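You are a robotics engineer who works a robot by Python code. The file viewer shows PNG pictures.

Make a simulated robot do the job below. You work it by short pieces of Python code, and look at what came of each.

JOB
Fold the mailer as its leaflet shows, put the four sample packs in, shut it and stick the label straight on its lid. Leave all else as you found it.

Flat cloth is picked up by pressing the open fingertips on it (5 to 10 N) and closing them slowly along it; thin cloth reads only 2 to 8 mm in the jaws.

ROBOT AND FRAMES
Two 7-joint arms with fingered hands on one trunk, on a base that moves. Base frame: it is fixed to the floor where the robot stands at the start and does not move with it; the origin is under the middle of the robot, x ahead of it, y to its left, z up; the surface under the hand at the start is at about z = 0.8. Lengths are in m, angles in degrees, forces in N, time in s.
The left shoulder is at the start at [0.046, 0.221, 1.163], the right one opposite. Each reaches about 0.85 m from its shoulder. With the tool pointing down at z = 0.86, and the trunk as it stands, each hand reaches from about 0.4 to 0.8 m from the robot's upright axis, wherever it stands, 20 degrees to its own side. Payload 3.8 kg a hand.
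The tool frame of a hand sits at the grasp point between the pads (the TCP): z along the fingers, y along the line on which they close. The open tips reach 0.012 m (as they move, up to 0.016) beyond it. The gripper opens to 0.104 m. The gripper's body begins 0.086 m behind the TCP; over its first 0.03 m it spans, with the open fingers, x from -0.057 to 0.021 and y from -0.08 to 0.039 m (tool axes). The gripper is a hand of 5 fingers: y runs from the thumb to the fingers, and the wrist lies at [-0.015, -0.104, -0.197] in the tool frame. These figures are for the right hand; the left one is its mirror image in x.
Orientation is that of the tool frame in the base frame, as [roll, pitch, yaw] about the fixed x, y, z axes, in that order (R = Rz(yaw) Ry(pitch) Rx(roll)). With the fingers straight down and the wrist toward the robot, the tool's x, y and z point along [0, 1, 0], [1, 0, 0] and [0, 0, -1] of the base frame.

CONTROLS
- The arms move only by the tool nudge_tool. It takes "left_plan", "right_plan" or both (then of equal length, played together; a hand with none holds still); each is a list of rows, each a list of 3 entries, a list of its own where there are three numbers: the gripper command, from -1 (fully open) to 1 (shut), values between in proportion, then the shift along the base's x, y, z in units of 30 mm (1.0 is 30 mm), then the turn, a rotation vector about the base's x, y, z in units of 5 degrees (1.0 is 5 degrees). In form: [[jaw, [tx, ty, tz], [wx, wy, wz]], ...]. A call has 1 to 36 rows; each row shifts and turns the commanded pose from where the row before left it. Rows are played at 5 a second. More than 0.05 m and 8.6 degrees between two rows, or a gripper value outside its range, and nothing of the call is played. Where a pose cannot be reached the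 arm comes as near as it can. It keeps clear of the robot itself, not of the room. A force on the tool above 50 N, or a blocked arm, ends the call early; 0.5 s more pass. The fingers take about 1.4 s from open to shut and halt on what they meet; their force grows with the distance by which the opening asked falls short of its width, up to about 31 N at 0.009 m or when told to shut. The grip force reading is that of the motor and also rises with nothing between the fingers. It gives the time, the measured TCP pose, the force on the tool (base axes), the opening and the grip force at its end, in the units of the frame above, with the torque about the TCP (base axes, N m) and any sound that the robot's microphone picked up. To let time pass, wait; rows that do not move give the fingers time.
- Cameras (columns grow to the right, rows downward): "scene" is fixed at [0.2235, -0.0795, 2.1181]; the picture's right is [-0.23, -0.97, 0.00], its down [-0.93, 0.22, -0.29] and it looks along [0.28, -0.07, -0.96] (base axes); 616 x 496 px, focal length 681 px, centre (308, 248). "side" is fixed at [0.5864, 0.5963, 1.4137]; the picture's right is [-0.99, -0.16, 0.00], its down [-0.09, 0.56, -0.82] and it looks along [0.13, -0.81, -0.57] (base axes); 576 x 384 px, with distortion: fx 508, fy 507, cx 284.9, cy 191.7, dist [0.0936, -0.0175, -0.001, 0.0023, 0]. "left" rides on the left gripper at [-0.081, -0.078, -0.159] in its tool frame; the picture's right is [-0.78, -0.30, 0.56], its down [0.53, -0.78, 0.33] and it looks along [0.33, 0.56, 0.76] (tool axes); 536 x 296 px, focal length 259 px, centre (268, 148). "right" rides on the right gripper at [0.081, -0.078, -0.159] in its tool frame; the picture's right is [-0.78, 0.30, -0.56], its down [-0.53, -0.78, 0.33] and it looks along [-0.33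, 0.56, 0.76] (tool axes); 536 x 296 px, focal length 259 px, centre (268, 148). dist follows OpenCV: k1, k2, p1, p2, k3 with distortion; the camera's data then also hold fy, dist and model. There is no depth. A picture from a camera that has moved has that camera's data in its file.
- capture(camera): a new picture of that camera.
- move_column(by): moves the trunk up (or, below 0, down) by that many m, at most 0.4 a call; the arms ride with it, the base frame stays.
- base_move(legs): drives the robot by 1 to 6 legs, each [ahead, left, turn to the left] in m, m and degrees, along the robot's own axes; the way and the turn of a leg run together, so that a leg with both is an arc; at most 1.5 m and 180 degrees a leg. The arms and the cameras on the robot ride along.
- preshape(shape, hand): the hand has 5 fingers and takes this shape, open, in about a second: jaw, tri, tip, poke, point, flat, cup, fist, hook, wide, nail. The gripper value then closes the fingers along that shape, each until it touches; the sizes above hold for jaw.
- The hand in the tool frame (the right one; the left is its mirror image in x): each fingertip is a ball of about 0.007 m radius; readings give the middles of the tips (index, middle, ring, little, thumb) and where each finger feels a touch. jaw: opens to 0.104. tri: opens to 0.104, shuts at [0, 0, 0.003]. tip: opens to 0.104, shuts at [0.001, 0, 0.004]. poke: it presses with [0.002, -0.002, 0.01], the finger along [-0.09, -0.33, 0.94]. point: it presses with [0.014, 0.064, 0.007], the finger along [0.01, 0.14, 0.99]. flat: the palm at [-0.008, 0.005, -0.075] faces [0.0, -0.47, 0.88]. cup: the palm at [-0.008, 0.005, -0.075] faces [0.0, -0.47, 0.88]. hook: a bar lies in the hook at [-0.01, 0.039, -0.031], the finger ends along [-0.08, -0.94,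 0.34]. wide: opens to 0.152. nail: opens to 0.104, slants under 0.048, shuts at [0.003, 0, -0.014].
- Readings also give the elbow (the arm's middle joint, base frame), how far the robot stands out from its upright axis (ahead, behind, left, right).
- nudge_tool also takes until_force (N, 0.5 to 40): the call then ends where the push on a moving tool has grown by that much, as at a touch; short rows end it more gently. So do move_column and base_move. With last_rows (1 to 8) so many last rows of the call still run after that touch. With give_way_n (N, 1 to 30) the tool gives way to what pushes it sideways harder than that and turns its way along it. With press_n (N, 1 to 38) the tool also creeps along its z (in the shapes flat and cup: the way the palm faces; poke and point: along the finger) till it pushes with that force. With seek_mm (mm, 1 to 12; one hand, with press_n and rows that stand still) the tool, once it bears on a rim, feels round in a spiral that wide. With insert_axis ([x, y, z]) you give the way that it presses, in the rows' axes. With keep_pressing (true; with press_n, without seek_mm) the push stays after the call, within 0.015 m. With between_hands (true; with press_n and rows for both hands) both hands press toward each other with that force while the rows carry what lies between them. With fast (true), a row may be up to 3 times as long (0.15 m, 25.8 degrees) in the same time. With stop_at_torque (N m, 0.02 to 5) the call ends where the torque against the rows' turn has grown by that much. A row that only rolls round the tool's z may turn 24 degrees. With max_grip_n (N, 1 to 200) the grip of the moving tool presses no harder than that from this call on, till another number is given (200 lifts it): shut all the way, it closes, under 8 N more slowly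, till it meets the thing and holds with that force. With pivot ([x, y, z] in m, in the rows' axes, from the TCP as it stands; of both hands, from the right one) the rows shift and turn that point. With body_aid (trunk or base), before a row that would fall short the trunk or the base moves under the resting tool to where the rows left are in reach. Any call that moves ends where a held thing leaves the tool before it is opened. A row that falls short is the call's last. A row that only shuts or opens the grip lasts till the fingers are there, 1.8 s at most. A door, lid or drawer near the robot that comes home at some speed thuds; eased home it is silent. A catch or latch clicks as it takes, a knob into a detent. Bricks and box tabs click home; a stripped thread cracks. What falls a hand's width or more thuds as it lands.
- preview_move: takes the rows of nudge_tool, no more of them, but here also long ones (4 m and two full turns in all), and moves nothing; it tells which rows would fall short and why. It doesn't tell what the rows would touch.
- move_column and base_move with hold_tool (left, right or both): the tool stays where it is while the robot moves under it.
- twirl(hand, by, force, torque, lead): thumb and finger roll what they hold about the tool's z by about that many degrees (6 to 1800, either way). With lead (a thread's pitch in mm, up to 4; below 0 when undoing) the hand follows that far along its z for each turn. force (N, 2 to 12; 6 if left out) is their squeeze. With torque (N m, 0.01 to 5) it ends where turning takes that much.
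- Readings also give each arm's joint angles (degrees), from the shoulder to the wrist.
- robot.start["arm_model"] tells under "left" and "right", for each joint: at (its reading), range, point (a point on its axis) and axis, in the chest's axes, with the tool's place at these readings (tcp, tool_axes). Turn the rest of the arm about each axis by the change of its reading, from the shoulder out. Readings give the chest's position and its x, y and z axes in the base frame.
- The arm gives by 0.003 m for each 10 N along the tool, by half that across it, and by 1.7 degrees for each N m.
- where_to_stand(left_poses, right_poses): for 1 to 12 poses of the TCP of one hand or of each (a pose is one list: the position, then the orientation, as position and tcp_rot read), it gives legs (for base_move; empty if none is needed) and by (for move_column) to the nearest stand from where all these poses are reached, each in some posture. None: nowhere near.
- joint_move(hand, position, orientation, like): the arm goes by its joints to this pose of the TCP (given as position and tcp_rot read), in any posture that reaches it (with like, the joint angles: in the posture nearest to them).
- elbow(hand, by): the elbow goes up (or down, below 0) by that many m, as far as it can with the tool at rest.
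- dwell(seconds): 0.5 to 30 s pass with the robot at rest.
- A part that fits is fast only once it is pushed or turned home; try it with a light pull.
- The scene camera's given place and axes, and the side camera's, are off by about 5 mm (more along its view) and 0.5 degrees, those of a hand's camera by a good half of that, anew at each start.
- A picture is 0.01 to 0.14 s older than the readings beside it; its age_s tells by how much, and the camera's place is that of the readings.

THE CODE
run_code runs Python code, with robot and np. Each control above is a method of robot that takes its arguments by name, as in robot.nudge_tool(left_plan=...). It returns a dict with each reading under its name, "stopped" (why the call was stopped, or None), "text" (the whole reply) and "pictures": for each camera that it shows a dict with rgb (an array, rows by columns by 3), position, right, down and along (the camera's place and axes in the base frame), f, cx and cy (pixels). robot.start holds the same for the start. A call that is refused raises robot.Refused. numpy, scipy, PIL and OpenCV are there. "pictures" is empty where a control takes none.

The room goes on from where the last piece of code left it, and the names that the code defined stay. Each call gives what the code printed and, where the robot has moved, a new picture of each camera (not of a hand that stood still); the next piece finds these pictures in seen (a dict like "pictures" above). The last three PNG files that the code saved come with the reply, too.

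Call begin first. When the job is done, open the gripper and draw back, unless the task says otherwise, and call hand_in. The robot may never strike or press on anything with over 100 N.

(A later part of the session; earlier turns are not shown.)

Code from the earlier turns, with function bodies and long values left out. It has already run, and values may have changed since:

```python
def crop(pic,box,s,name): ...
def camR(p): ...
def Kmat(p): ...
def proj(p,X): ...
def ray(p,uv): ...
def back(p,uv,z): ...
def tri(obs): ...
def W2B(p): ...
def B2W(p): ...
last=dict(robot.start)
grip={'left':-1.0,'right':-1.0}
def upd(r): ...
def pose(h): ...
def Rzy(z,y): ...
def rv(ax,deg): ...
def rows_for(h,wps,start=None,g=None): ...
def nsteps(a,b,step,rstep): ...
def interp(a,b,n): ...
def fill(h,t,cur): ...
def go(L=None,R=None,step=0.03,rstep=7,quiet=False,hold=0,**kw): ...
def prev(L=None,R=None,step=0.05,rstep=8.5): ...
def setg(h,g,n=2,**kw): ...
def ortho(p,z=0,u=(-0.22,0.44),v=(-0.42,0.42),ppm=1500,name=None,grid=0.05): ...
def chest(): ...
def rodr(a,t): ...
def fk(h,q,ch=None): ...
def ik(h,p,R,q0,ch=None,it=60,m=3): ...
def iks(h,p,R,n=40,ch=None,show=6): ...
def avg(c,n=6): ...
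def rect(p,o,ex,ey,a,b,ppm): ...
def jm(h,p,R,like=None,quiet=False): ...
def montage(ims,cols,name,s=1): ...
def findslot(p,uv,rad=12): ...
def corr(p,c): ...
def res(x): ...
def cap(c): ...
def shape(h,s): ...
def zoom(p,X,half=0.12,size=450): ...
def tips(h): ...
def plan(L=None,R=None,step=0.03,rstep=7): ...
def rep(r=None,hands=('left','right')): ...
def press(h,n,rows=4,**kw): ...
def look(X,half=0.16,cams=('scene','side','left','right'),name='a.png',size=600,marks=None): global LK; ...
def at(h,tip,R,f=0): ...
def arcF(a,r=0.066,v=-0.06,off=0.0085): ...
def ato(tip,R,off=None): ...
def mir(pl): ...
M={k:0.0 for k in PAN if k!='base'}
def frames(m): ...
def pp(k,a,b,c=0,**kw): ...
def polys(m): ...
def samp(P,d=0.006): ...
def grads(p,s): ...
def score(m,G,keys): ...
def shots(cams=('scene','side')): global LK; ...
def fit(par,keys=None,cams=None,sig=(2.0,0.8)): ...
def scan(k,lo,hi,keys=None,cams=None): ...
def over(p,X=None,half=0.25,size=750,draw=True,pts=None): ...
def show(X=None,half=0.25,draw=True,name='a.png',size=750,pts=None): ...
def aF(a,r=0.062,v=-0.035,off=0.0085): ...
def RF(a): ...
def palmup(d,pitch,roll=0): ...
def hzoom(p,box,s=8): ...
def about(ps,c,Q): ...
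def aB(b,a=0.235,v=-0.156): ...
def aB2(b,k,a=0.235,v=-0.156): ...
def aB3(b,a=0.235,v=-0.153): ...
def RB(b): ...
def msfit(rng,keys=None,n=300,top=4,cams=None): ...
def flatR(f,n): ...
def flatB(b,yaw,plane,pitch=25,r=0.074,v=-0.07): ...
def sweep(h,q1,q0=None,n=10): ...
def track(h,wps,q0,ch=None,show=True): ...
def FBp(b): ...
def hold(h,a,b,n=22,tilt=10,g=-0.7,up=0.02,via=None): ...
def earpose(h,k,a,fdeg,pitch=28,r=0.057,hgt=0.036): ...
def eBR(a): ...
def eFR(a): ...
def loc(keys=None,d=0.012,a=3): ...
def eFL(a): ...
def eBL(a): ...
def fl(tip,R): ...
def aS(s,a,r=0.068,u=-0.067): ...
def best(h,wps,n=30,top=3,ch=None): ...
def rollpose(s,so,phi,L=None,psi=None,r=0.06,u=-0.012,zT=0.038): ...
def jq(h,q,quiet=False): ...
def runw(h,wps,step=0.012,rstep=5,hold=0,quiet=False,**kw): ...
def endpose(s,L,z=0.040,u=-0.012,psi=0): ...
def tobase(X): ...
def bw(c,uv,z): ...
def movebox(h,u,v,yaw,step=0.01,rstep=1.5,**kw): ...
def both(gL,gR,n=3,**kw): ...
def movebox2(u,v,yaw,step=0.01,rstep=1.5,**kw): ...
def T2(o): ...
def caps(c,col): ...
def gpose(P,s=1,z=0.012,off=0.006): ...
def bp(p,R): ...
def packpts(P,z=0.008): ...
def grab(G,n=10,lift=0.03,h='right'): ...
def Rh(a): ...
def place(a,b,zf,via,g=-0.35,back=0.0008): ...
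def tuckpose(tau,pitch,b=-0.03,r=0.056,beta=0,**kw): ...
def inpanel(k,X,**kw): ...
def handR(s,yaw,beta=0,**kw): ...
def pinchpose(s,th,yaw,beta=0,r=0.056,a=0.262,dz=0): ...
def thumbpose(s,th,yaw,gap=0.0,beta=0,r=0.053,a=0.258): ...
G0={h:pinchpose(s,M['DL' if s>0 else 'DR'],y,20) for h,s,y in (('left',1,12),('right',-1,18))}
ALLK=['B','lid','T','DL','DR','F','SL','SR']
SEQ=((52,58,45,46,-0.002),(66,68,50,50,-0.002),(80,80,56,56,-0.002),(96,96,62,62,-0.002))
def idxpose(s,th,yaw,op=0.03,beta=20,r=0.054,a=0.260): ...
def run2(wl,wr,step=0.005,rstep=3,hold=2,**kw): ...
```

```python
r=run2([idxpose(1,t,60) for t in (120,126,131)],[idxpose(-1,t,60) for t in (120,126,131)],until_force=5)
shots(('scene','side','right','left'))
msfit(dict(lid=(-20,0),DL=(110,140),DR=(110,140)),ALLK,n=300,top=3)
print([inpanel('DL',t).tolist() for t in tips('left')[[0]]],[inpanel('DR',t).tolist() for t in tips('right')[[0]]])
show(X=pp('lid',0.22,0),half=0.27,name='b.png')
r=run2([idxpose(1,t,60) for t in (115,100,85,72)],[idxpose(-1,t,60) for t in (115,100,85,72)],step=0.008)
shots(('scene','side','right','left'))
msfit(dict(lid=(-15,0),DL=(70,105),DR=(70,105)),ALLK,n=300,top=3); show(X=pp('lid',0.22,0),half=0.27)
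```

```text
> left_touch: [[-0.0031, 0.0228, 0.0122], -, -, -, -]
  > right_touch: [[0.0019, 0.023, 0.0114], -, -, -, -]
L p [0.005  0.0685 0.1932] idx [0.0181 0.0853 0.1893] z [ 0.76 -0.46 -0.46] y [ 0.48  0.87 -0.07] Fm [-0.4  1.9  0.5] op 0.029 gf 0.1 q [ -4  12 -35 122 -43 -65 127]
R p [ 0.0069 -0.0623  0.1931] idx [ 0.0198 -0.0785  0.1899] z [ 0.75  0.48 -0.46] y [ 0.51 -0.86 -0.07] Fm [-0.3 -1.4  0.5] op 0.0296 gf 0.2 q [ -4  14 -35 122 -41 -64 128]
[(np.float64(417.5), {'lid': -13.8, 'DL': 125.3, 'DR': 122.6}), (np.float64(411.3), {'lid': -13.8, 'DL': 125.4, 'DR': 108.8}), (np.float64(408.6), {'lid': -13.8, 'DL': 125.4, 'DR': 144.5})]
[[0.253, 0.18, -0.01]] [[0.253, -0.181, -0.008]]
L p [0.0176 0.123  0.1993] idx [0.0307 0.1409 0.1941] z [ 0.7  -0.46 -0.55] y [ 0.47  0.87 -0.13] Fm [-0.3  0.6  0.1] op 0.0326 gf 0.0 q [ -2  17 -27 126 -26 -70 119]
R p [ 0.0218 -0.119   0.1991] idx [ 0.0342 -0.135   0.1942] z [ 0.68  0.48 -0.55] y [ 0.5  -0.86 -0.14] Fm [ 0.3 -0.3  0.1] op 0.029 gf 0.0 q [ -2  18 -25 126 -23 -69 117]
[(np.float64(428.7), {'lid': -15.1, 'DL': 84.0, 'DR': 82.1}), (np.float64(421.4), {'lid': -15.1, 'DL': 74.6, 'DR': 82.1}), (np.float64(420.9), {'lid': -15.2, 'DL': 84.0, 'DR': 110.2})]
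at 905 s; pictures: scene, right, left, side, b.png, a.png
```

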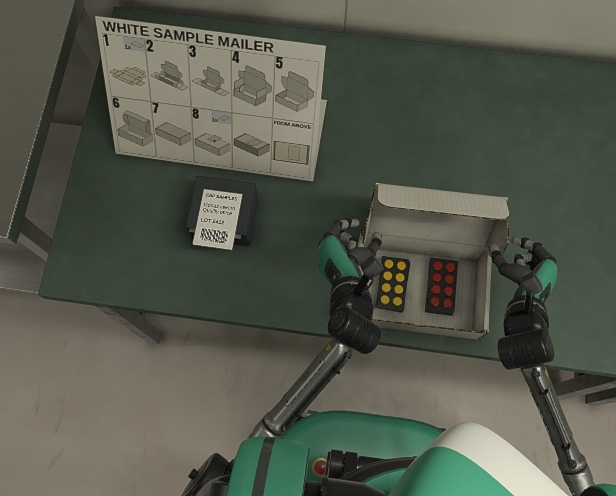

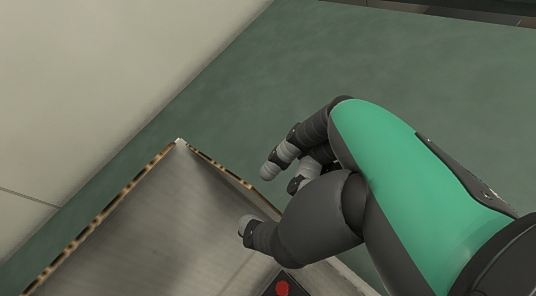

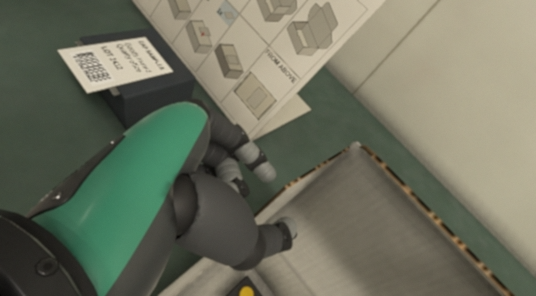

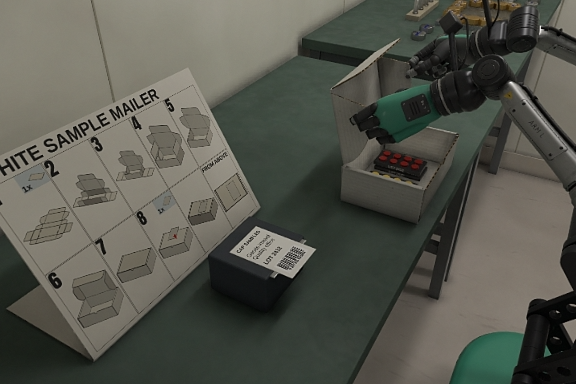

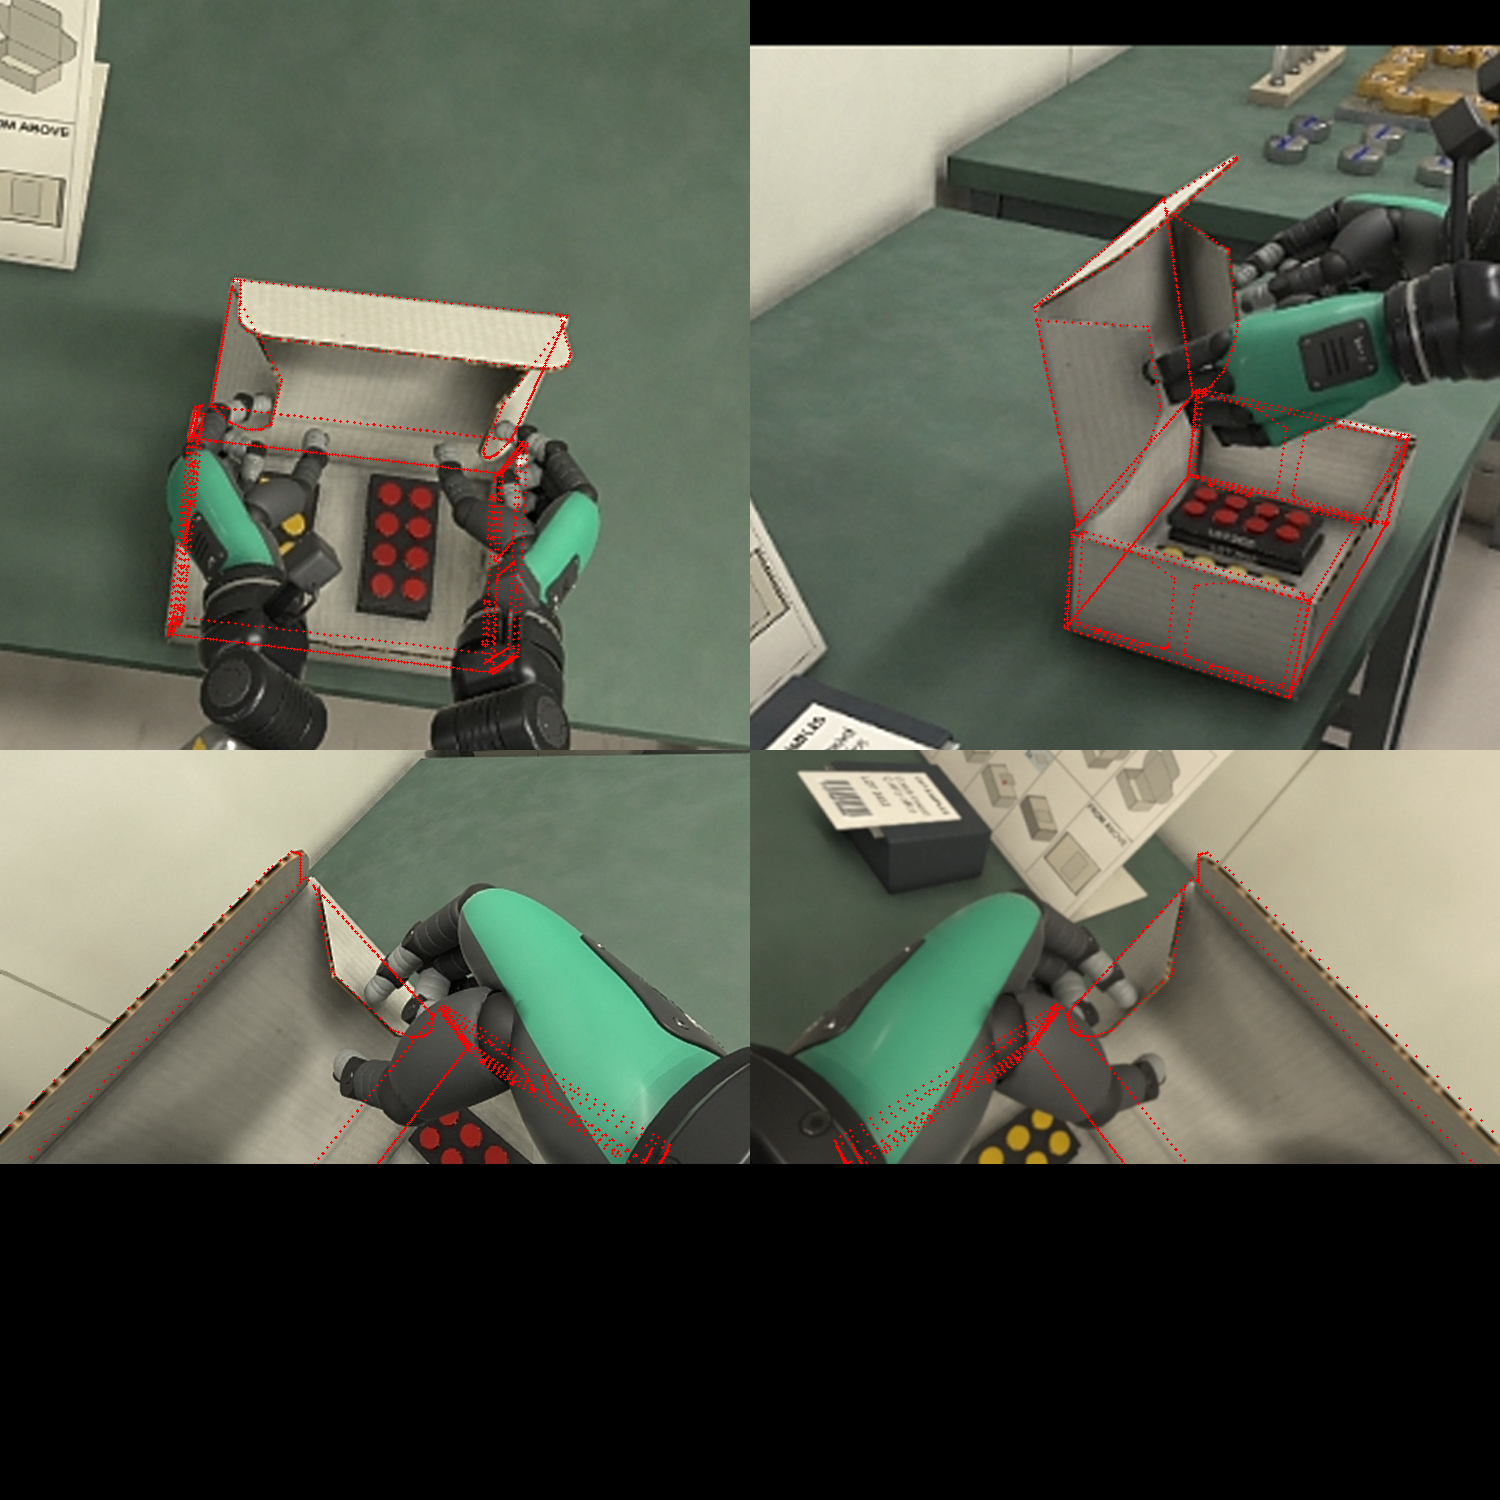

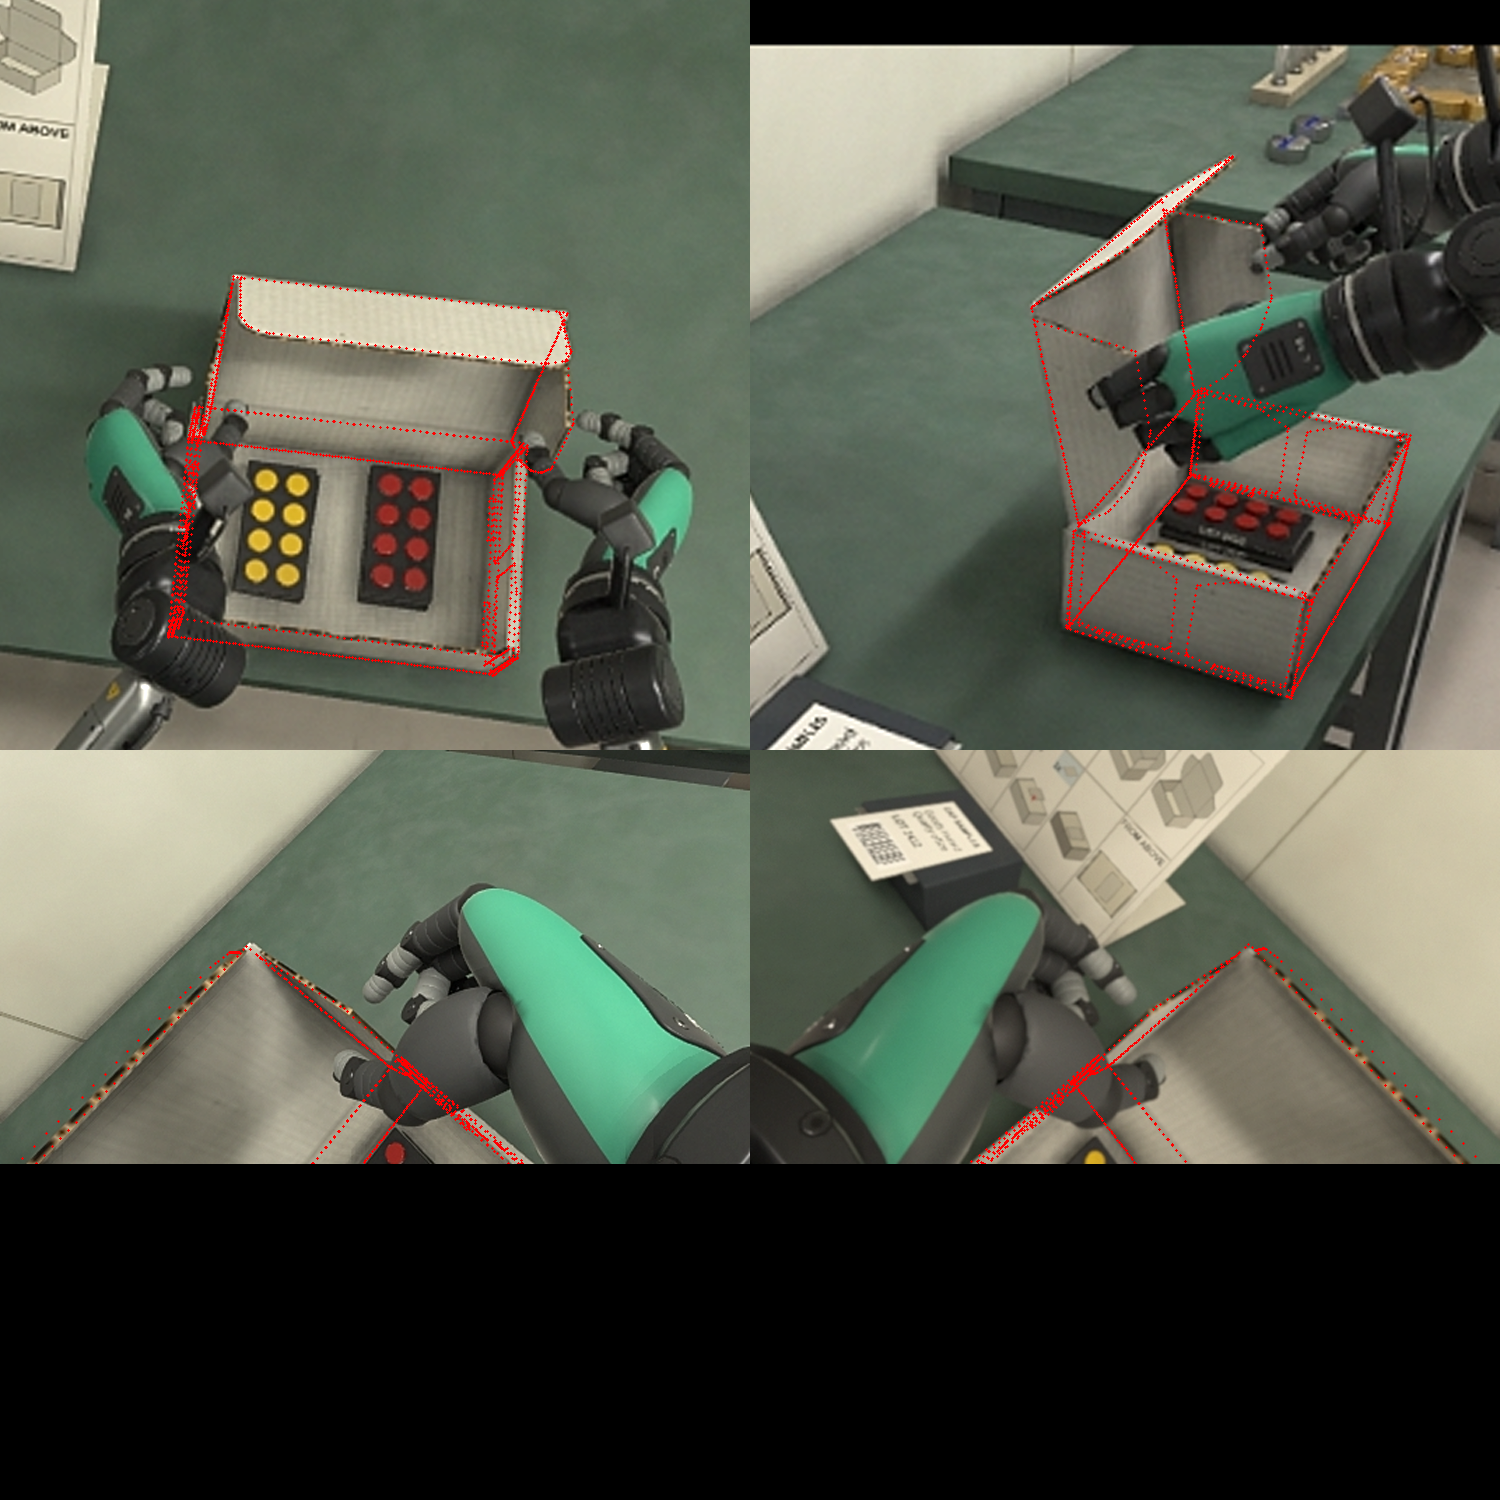

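```python
W={}
for h,s in (('left',1),('right',-1)):
    p,R=pose(h); p1=p-R[:,2]*0.04
    R2=handR(s,25,20); R3=handR(s,-5,20); T=thumbpose(s,80,-5,0.012,20)
    W[h]=[(p1,R),(np.array([0.01,M['v']+s*0.19,0.215]),R2),(T[0]-R3[:,2]*0.06,R3)]
    print(h,[np.round(w[0],3) for w in W[h]],np.round(T[0],3),T[2])
    track(h,W[h]+[thumbpose(s,t,y,g,20)[:2] for t,y,g in ((80,-5,0.012),(100,-5,0.002),(134,0,0))],last[h+'_joint angles'])
go(L=W['left'],R=W['right'],step=0.02,rstep=6)
shape('left','jaw'); shape('right','jaw')
shots(('scene','side','right','left'))
msfit(dict(u=(M['u']-0.003,M['u']+0.008),v=(M['v']-0.004,M['v']+0.004),yaw=(M['yaw']-1,M['yaw']+1),B=(84,90),lid=(-16,-6)),ALLK,n=300,top=4)
fit(['DL','DR','T','F'],ALLK); show(X=pp('lid',0.22,0),half=0.27)
```

```text
left [array([-0.01 ,  0.141,  0.221]), array([0.01 , 0.193, 0.215]), array([0.075, 0.191, 0.201])] [0.065 0.134 0.183] -0.08636241636261666
[ -6  20 -25 134 -24 -73 117] err 0.0000 el [-0.46  0.31  0.21]
[ -6  56 -10 121  50 -34  89] err 0.0000 el [-0.44  0.46  0.32]
[ 29  45 -28  77 111 -55  20] err 0.0003 el [-0.32  0.42  0.3 ]
[ 27  42 -32  82 106 -48  24] err 0.0000 el [-0.33  0.41  0.29]
[ 27  42 -33  85 104 -45  27] err 0.0000 el [-0.33  0.41  0.29]
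[ 28  42 -38  90  94 -37  40] err 0.0002 el [-0.33  0.41  0.29]
worst margin 9.4
right [array([-0.005, -0.138,  0.221]), array([ 0.01 , -0.187,  0.215]), array([ 0.081, -0.181,  0.201])] [ 0.069 -0.125  0.183] -0.08636241636261643
[ -7  21 -22 134 -20 -72 115] err 0.0000 el [-0.46 -0.31  0.21]
[ -6  57  -9 120  54 -33  85] err 0.0000 el [-0.44 -0.46  0.32]
[ 31  43 -27  74 110 -58  19] err 0.0002 el [-0.31 -0.41  0.3 ]
[ 28  40 -30  80 105 -51  23] err 0.0000 el [-0.32 -0.39  0.29]
[ 27  40 -32  83 103 -48  26] err 0.0000 el [-0.32 -0.39  0.29]
[ 27  41 -36  89  95 -40  37] err 0.0002 el [-0.32 -0.4   0.29]
worst margin 9.7
L p [0.0753 0.1932 0.2016] idx [0.0959 0.1881 0.1936] z [-0.17 -0.94 -0.31] y [ 0.95 -0.07 -0.29] F [ 1.1 -0.2  0. ] op 0.0326 gf 0.1 q [ 28  42 -24  77 107 -57  21]
R p [ 0.0811 -0.1787  0.2013] idx [ 0.1    -0.1735  0.1942] z [-0.19  0.93 -0.3 ] y [ 0.95  0.1  -0.29] F [-0.3  0.3  0.2] op 0.029 gf 0.0 q [ 30  41 -24  74 106 -59  19]
[(np.float64(585.0), {'u': -0.0256, 'v': 0.0032, 'yaw': 0.6, 'B': 86.0, 'lid': -10.5}), (np.float64(584.9), {'u': -0.0257, 'v': 0.0032, 'yaw': 0.6, 'B': 85.9, 'lid': -10.4}), (np.float64(584.7), {'u': -0.0257, 'v': 0.0031, 'yaw': 0.7, 'B': 85.7, 'lid': -10.1})]
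{'DL': 83.7, 'DR': 83.9, 'T': 67.3, 'F': 88.6}
at 910 s; pictures: scene, right, left, side, a.png
```

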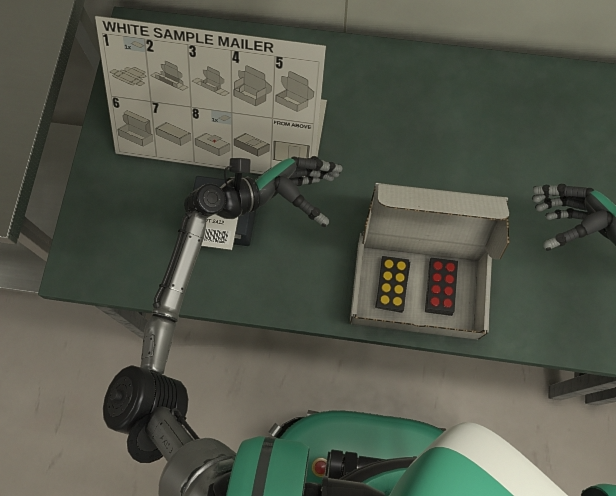

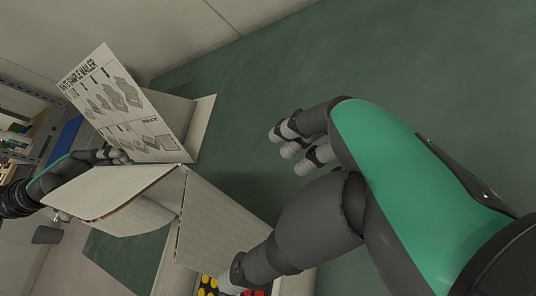

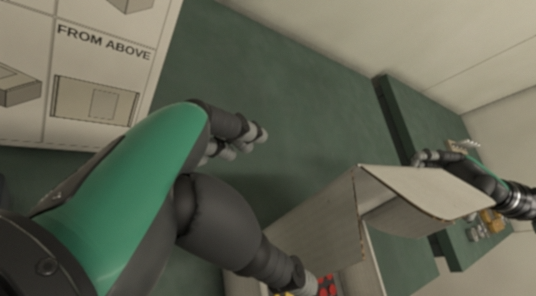

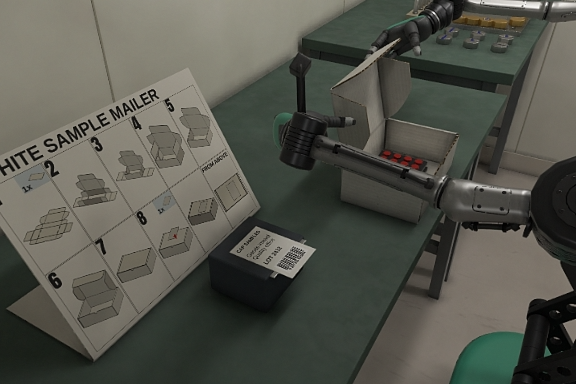

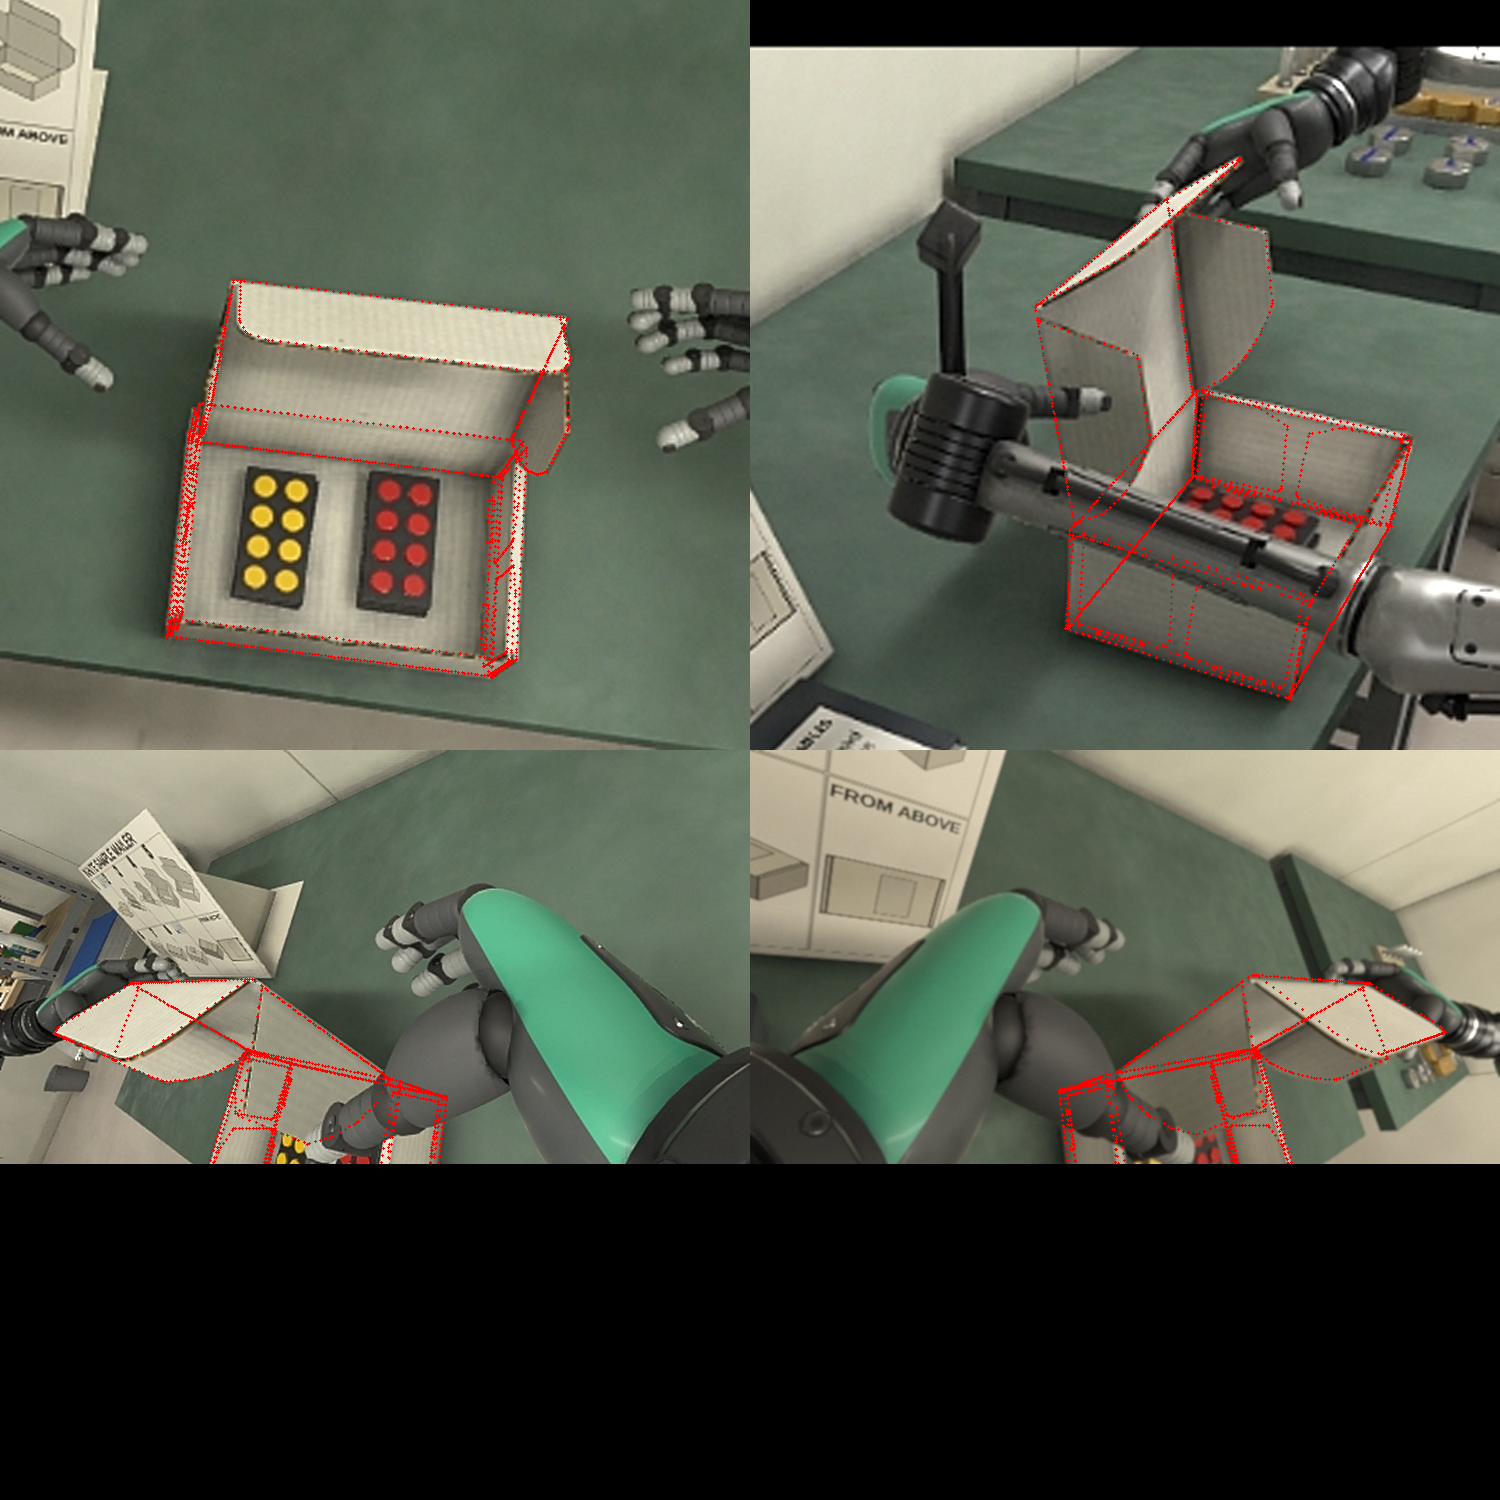

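```python
LEAF=LK['left']
both(-0.15,-0.15,n=3)
SEQ=((74,-5,0.014),(90,-5,0.007),(102,-4,0.003),(115,-2,0.001),(125,0,0.0),(133,0,0.0))
r=run2([thumbpose(1,t,y,g,20) for t,y,g in SEQ],[thumbpose(-1,t,y,g,20) for t,y,g in SEQ],step=0.005,hold=4,until_force=7)
shots(('scene','side','right','left'))
msfit(dict(lid=(-16,-5),DL=(115,145),DR=(115,145)),ALLK,n=300,top=4); show(X=pp('lid',0.22,0),half=0.27)
print([inpanel('DL',t).tolist() for t in tips('left')[[4]]],[inpanel('DR',t).tolist() for t in tips('right')[[4]]],[inpanel('lid',tips(h)[1]).tolist() for h in ('left','right')])
```

```text
L p [0.0756 0.1932 0.2013] idx [0.1126 0.1838 0.1944] z [-0.17 -0.94 -0.31] y [ 0.95 -0.07 -0.29] Fm [-0.1 -0.2 -0. ] op 0.0598 gf 0.1 q [ 28  42 -24  77 107 -57  21]
R p [ 0.0815 -0.1788  0.2011] idx [ 0.1176 -0.1699  0.1946] z [-0.19  0.93 -0.3 ] y [ 0.95  0.1  -0.29] Fm [-0.2  0.1  0. ] op 0.0593 gf 0.1 q [ 29  41 -24  74 106 -59  20]
  > left_touch: [-, [0.0107, 0.0198, 0.0042], -, -, [-0.0014, -0.0231, 0.0078]]
  > right_touch: [[0.006, 0.0179, 0.0031], [-0.0117, 0.0195, 0.0027], -, -, [0.0009, -0.0163, 0.0061]]
L p [0.066  0.0882 0.1845] idx [0.0918 0.0823 0.1825] z [-0.08 -0.94 -0.33] y [ 0.97  0.   -0.25] Fm [-0.6  2.3  0.2] op 0.0369 gf 0.0 q [ 25  39 -33  90  92 -39  36]
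R p [ 0.0675 -0.0831  0.1842] idx [ 0.092  -0.0776  0.183 ] z [-0.1   0.94 -0.33] y [ 0.97  0.01 -0.25] Fm [ 0.4 -2.6  0.2] op 0.0373 gf 0.0 q [ 25  39 -32  89  93 -41  34]
[(np.float64(466.1), {'lid': -10.6, 'DL': 134.1, 'DR': 131.5}), (np.float64(465.1), {'lid': -10.6, 'DL': 114.3, 'DR': 131.2}), (np.float64(464.7), {'lid': -10.6, 'DL': 121.2, 'DR': 131.2})]
[[0.26, 0.168, -0.01]] [[0.259, -0.159, -0.006]] [[0.248, 0.084, -0.007], [0.248, -0.088, -0.006]]
at 918 s; pictures: scene, right, left, side, a.png
```

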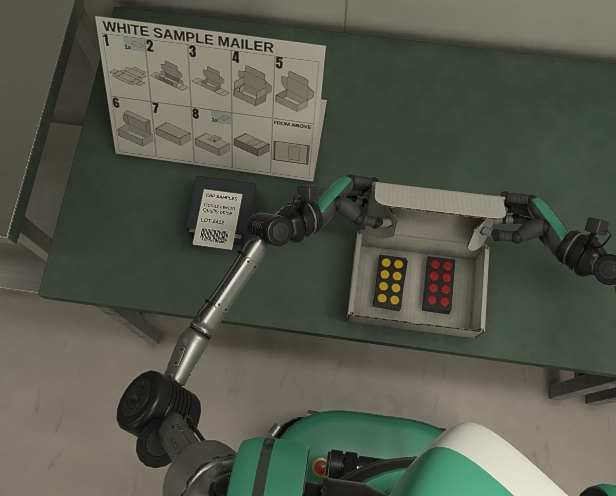

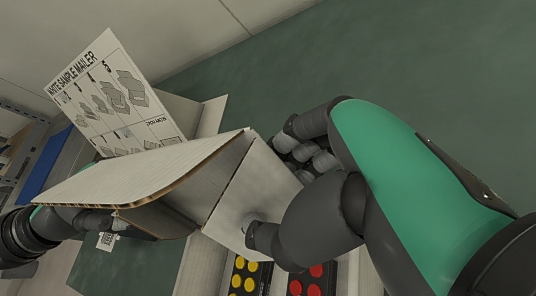

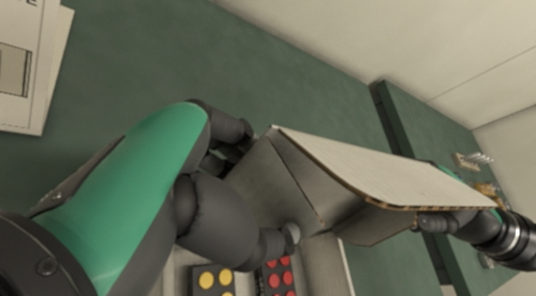

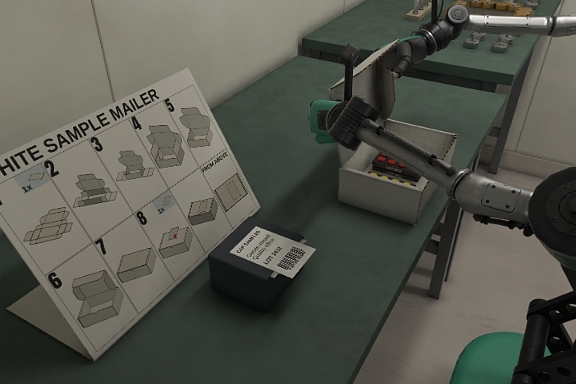

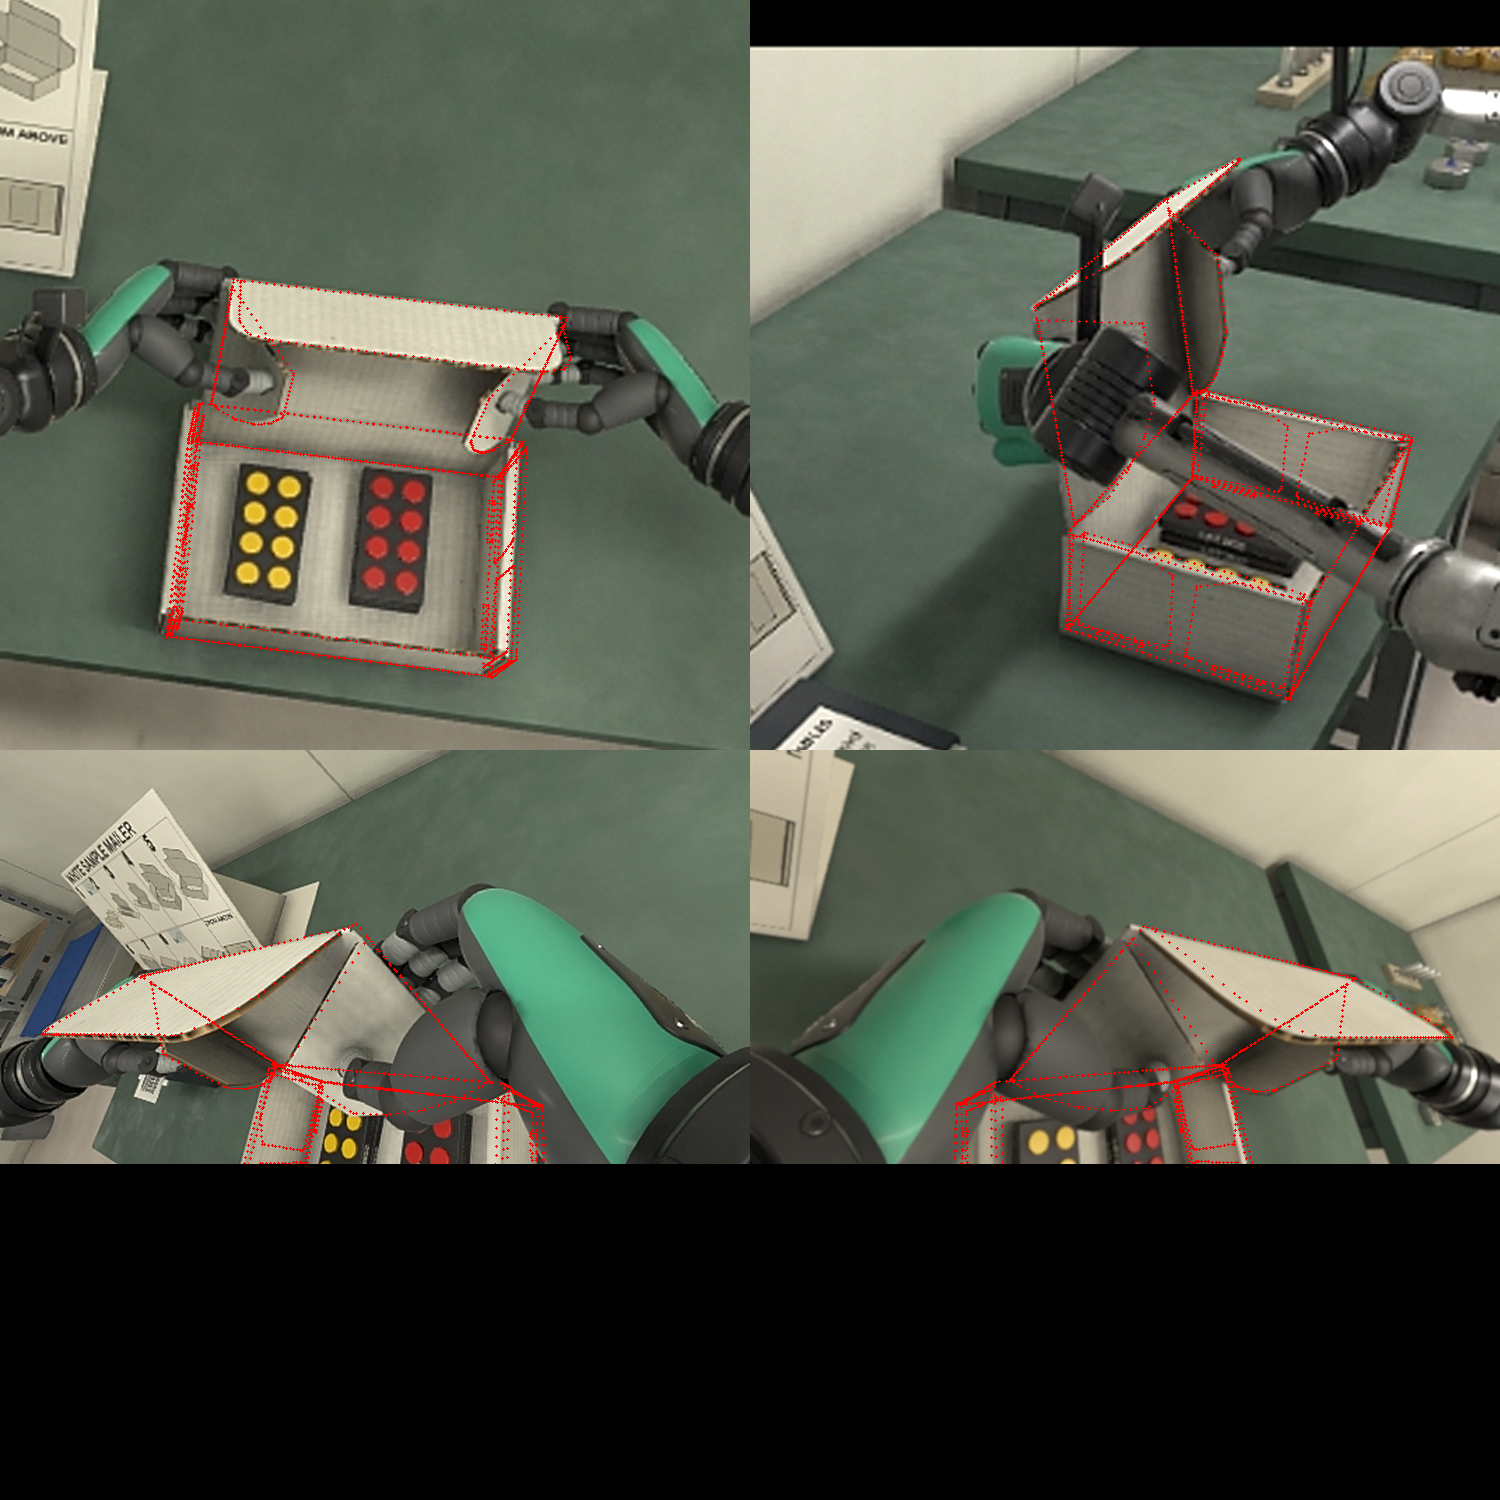

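```python
M0=dict(M)
msfit(dict(u=(M['u']-0.003,M['u']+0.005),v=(M['v'],M['v']+0.008),yaw=(M['yaw']-1,M['yaw']+1),DL=(120,140),DR=(120,140)),ALLK,n=400,top=4)
SEQ=((120,0,0.002),(100,-3,0.005),(78,-5,0.012))
r=run2([thumbpose(1,t,y,g,20) for t,y,g in SEQ],[thumbpose(-1,t,y,g,20) for t,y,g in SEQ],step=0.007,hold=2)
shots(('scene','side','right','left'))
msfit(dict(lid=(-16,-5),DL=(80,100),DR=(80,100),v=(M['v']-0.003,M['v']+0.003)),ALLK,n=300,top=4); show(X=pp('lid',0.22,0),half=0.27)
```

```text
[(np.float64(562.8), {'u': -0.0254, 'v': 0.0099, 'yaw': 0.0, 'DL': 136.0, 'DR': 129.0}), (np.float64(562.8), {'u': -0.0254, 'v': 0.0098, 'yaw': 0.1, 'DL': 136.0, 'DR': 128.9}), (np.float64(562.8), {'u': -0.0254, 'v': 0.0099, 'yaw': 0.0, 'DL': 136.0, 'DR': 129.1})]
L p [0.0722 0.1427 0.1823] idx [0.1069 0.1336 0.1782] z [-0.16 -0.94 -0.31] y [ 0.96 -0.08 -0.25] Fm [-0.5  0.3 -0.3] op 0.0547 gf 0.1 q [ 26  39 -27  80 104 -51  20]
R p [ 0.0709 -0.1205  0.1815] idx [ 0.106  -0.1115  0.1765] z [-0.16  0.94 -0.31] y [ 0.96  0.09 -0.25] Fm [ 0.1 -0.1 -0.5] op 0.0543 gf 0.1 q [ 26  38 -27  81 102 -50  22]
[(np.float64(558.0), {'lid': -11.3, 'DL': 96.5, 'DR': 94.7, 'v': 0.0144}), (np.float64(557.9), {'lid': -11.3, 'DL': 96.7, 'DR': 94.6, 'v': 0.0145}), (np.float64(557.9), {'lid': -11.3, 'DL': 96.7, 'DR': 94.6, 'v': 0.0145})]
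at 921 s; pictures: scene, right, left, side, a.png
```

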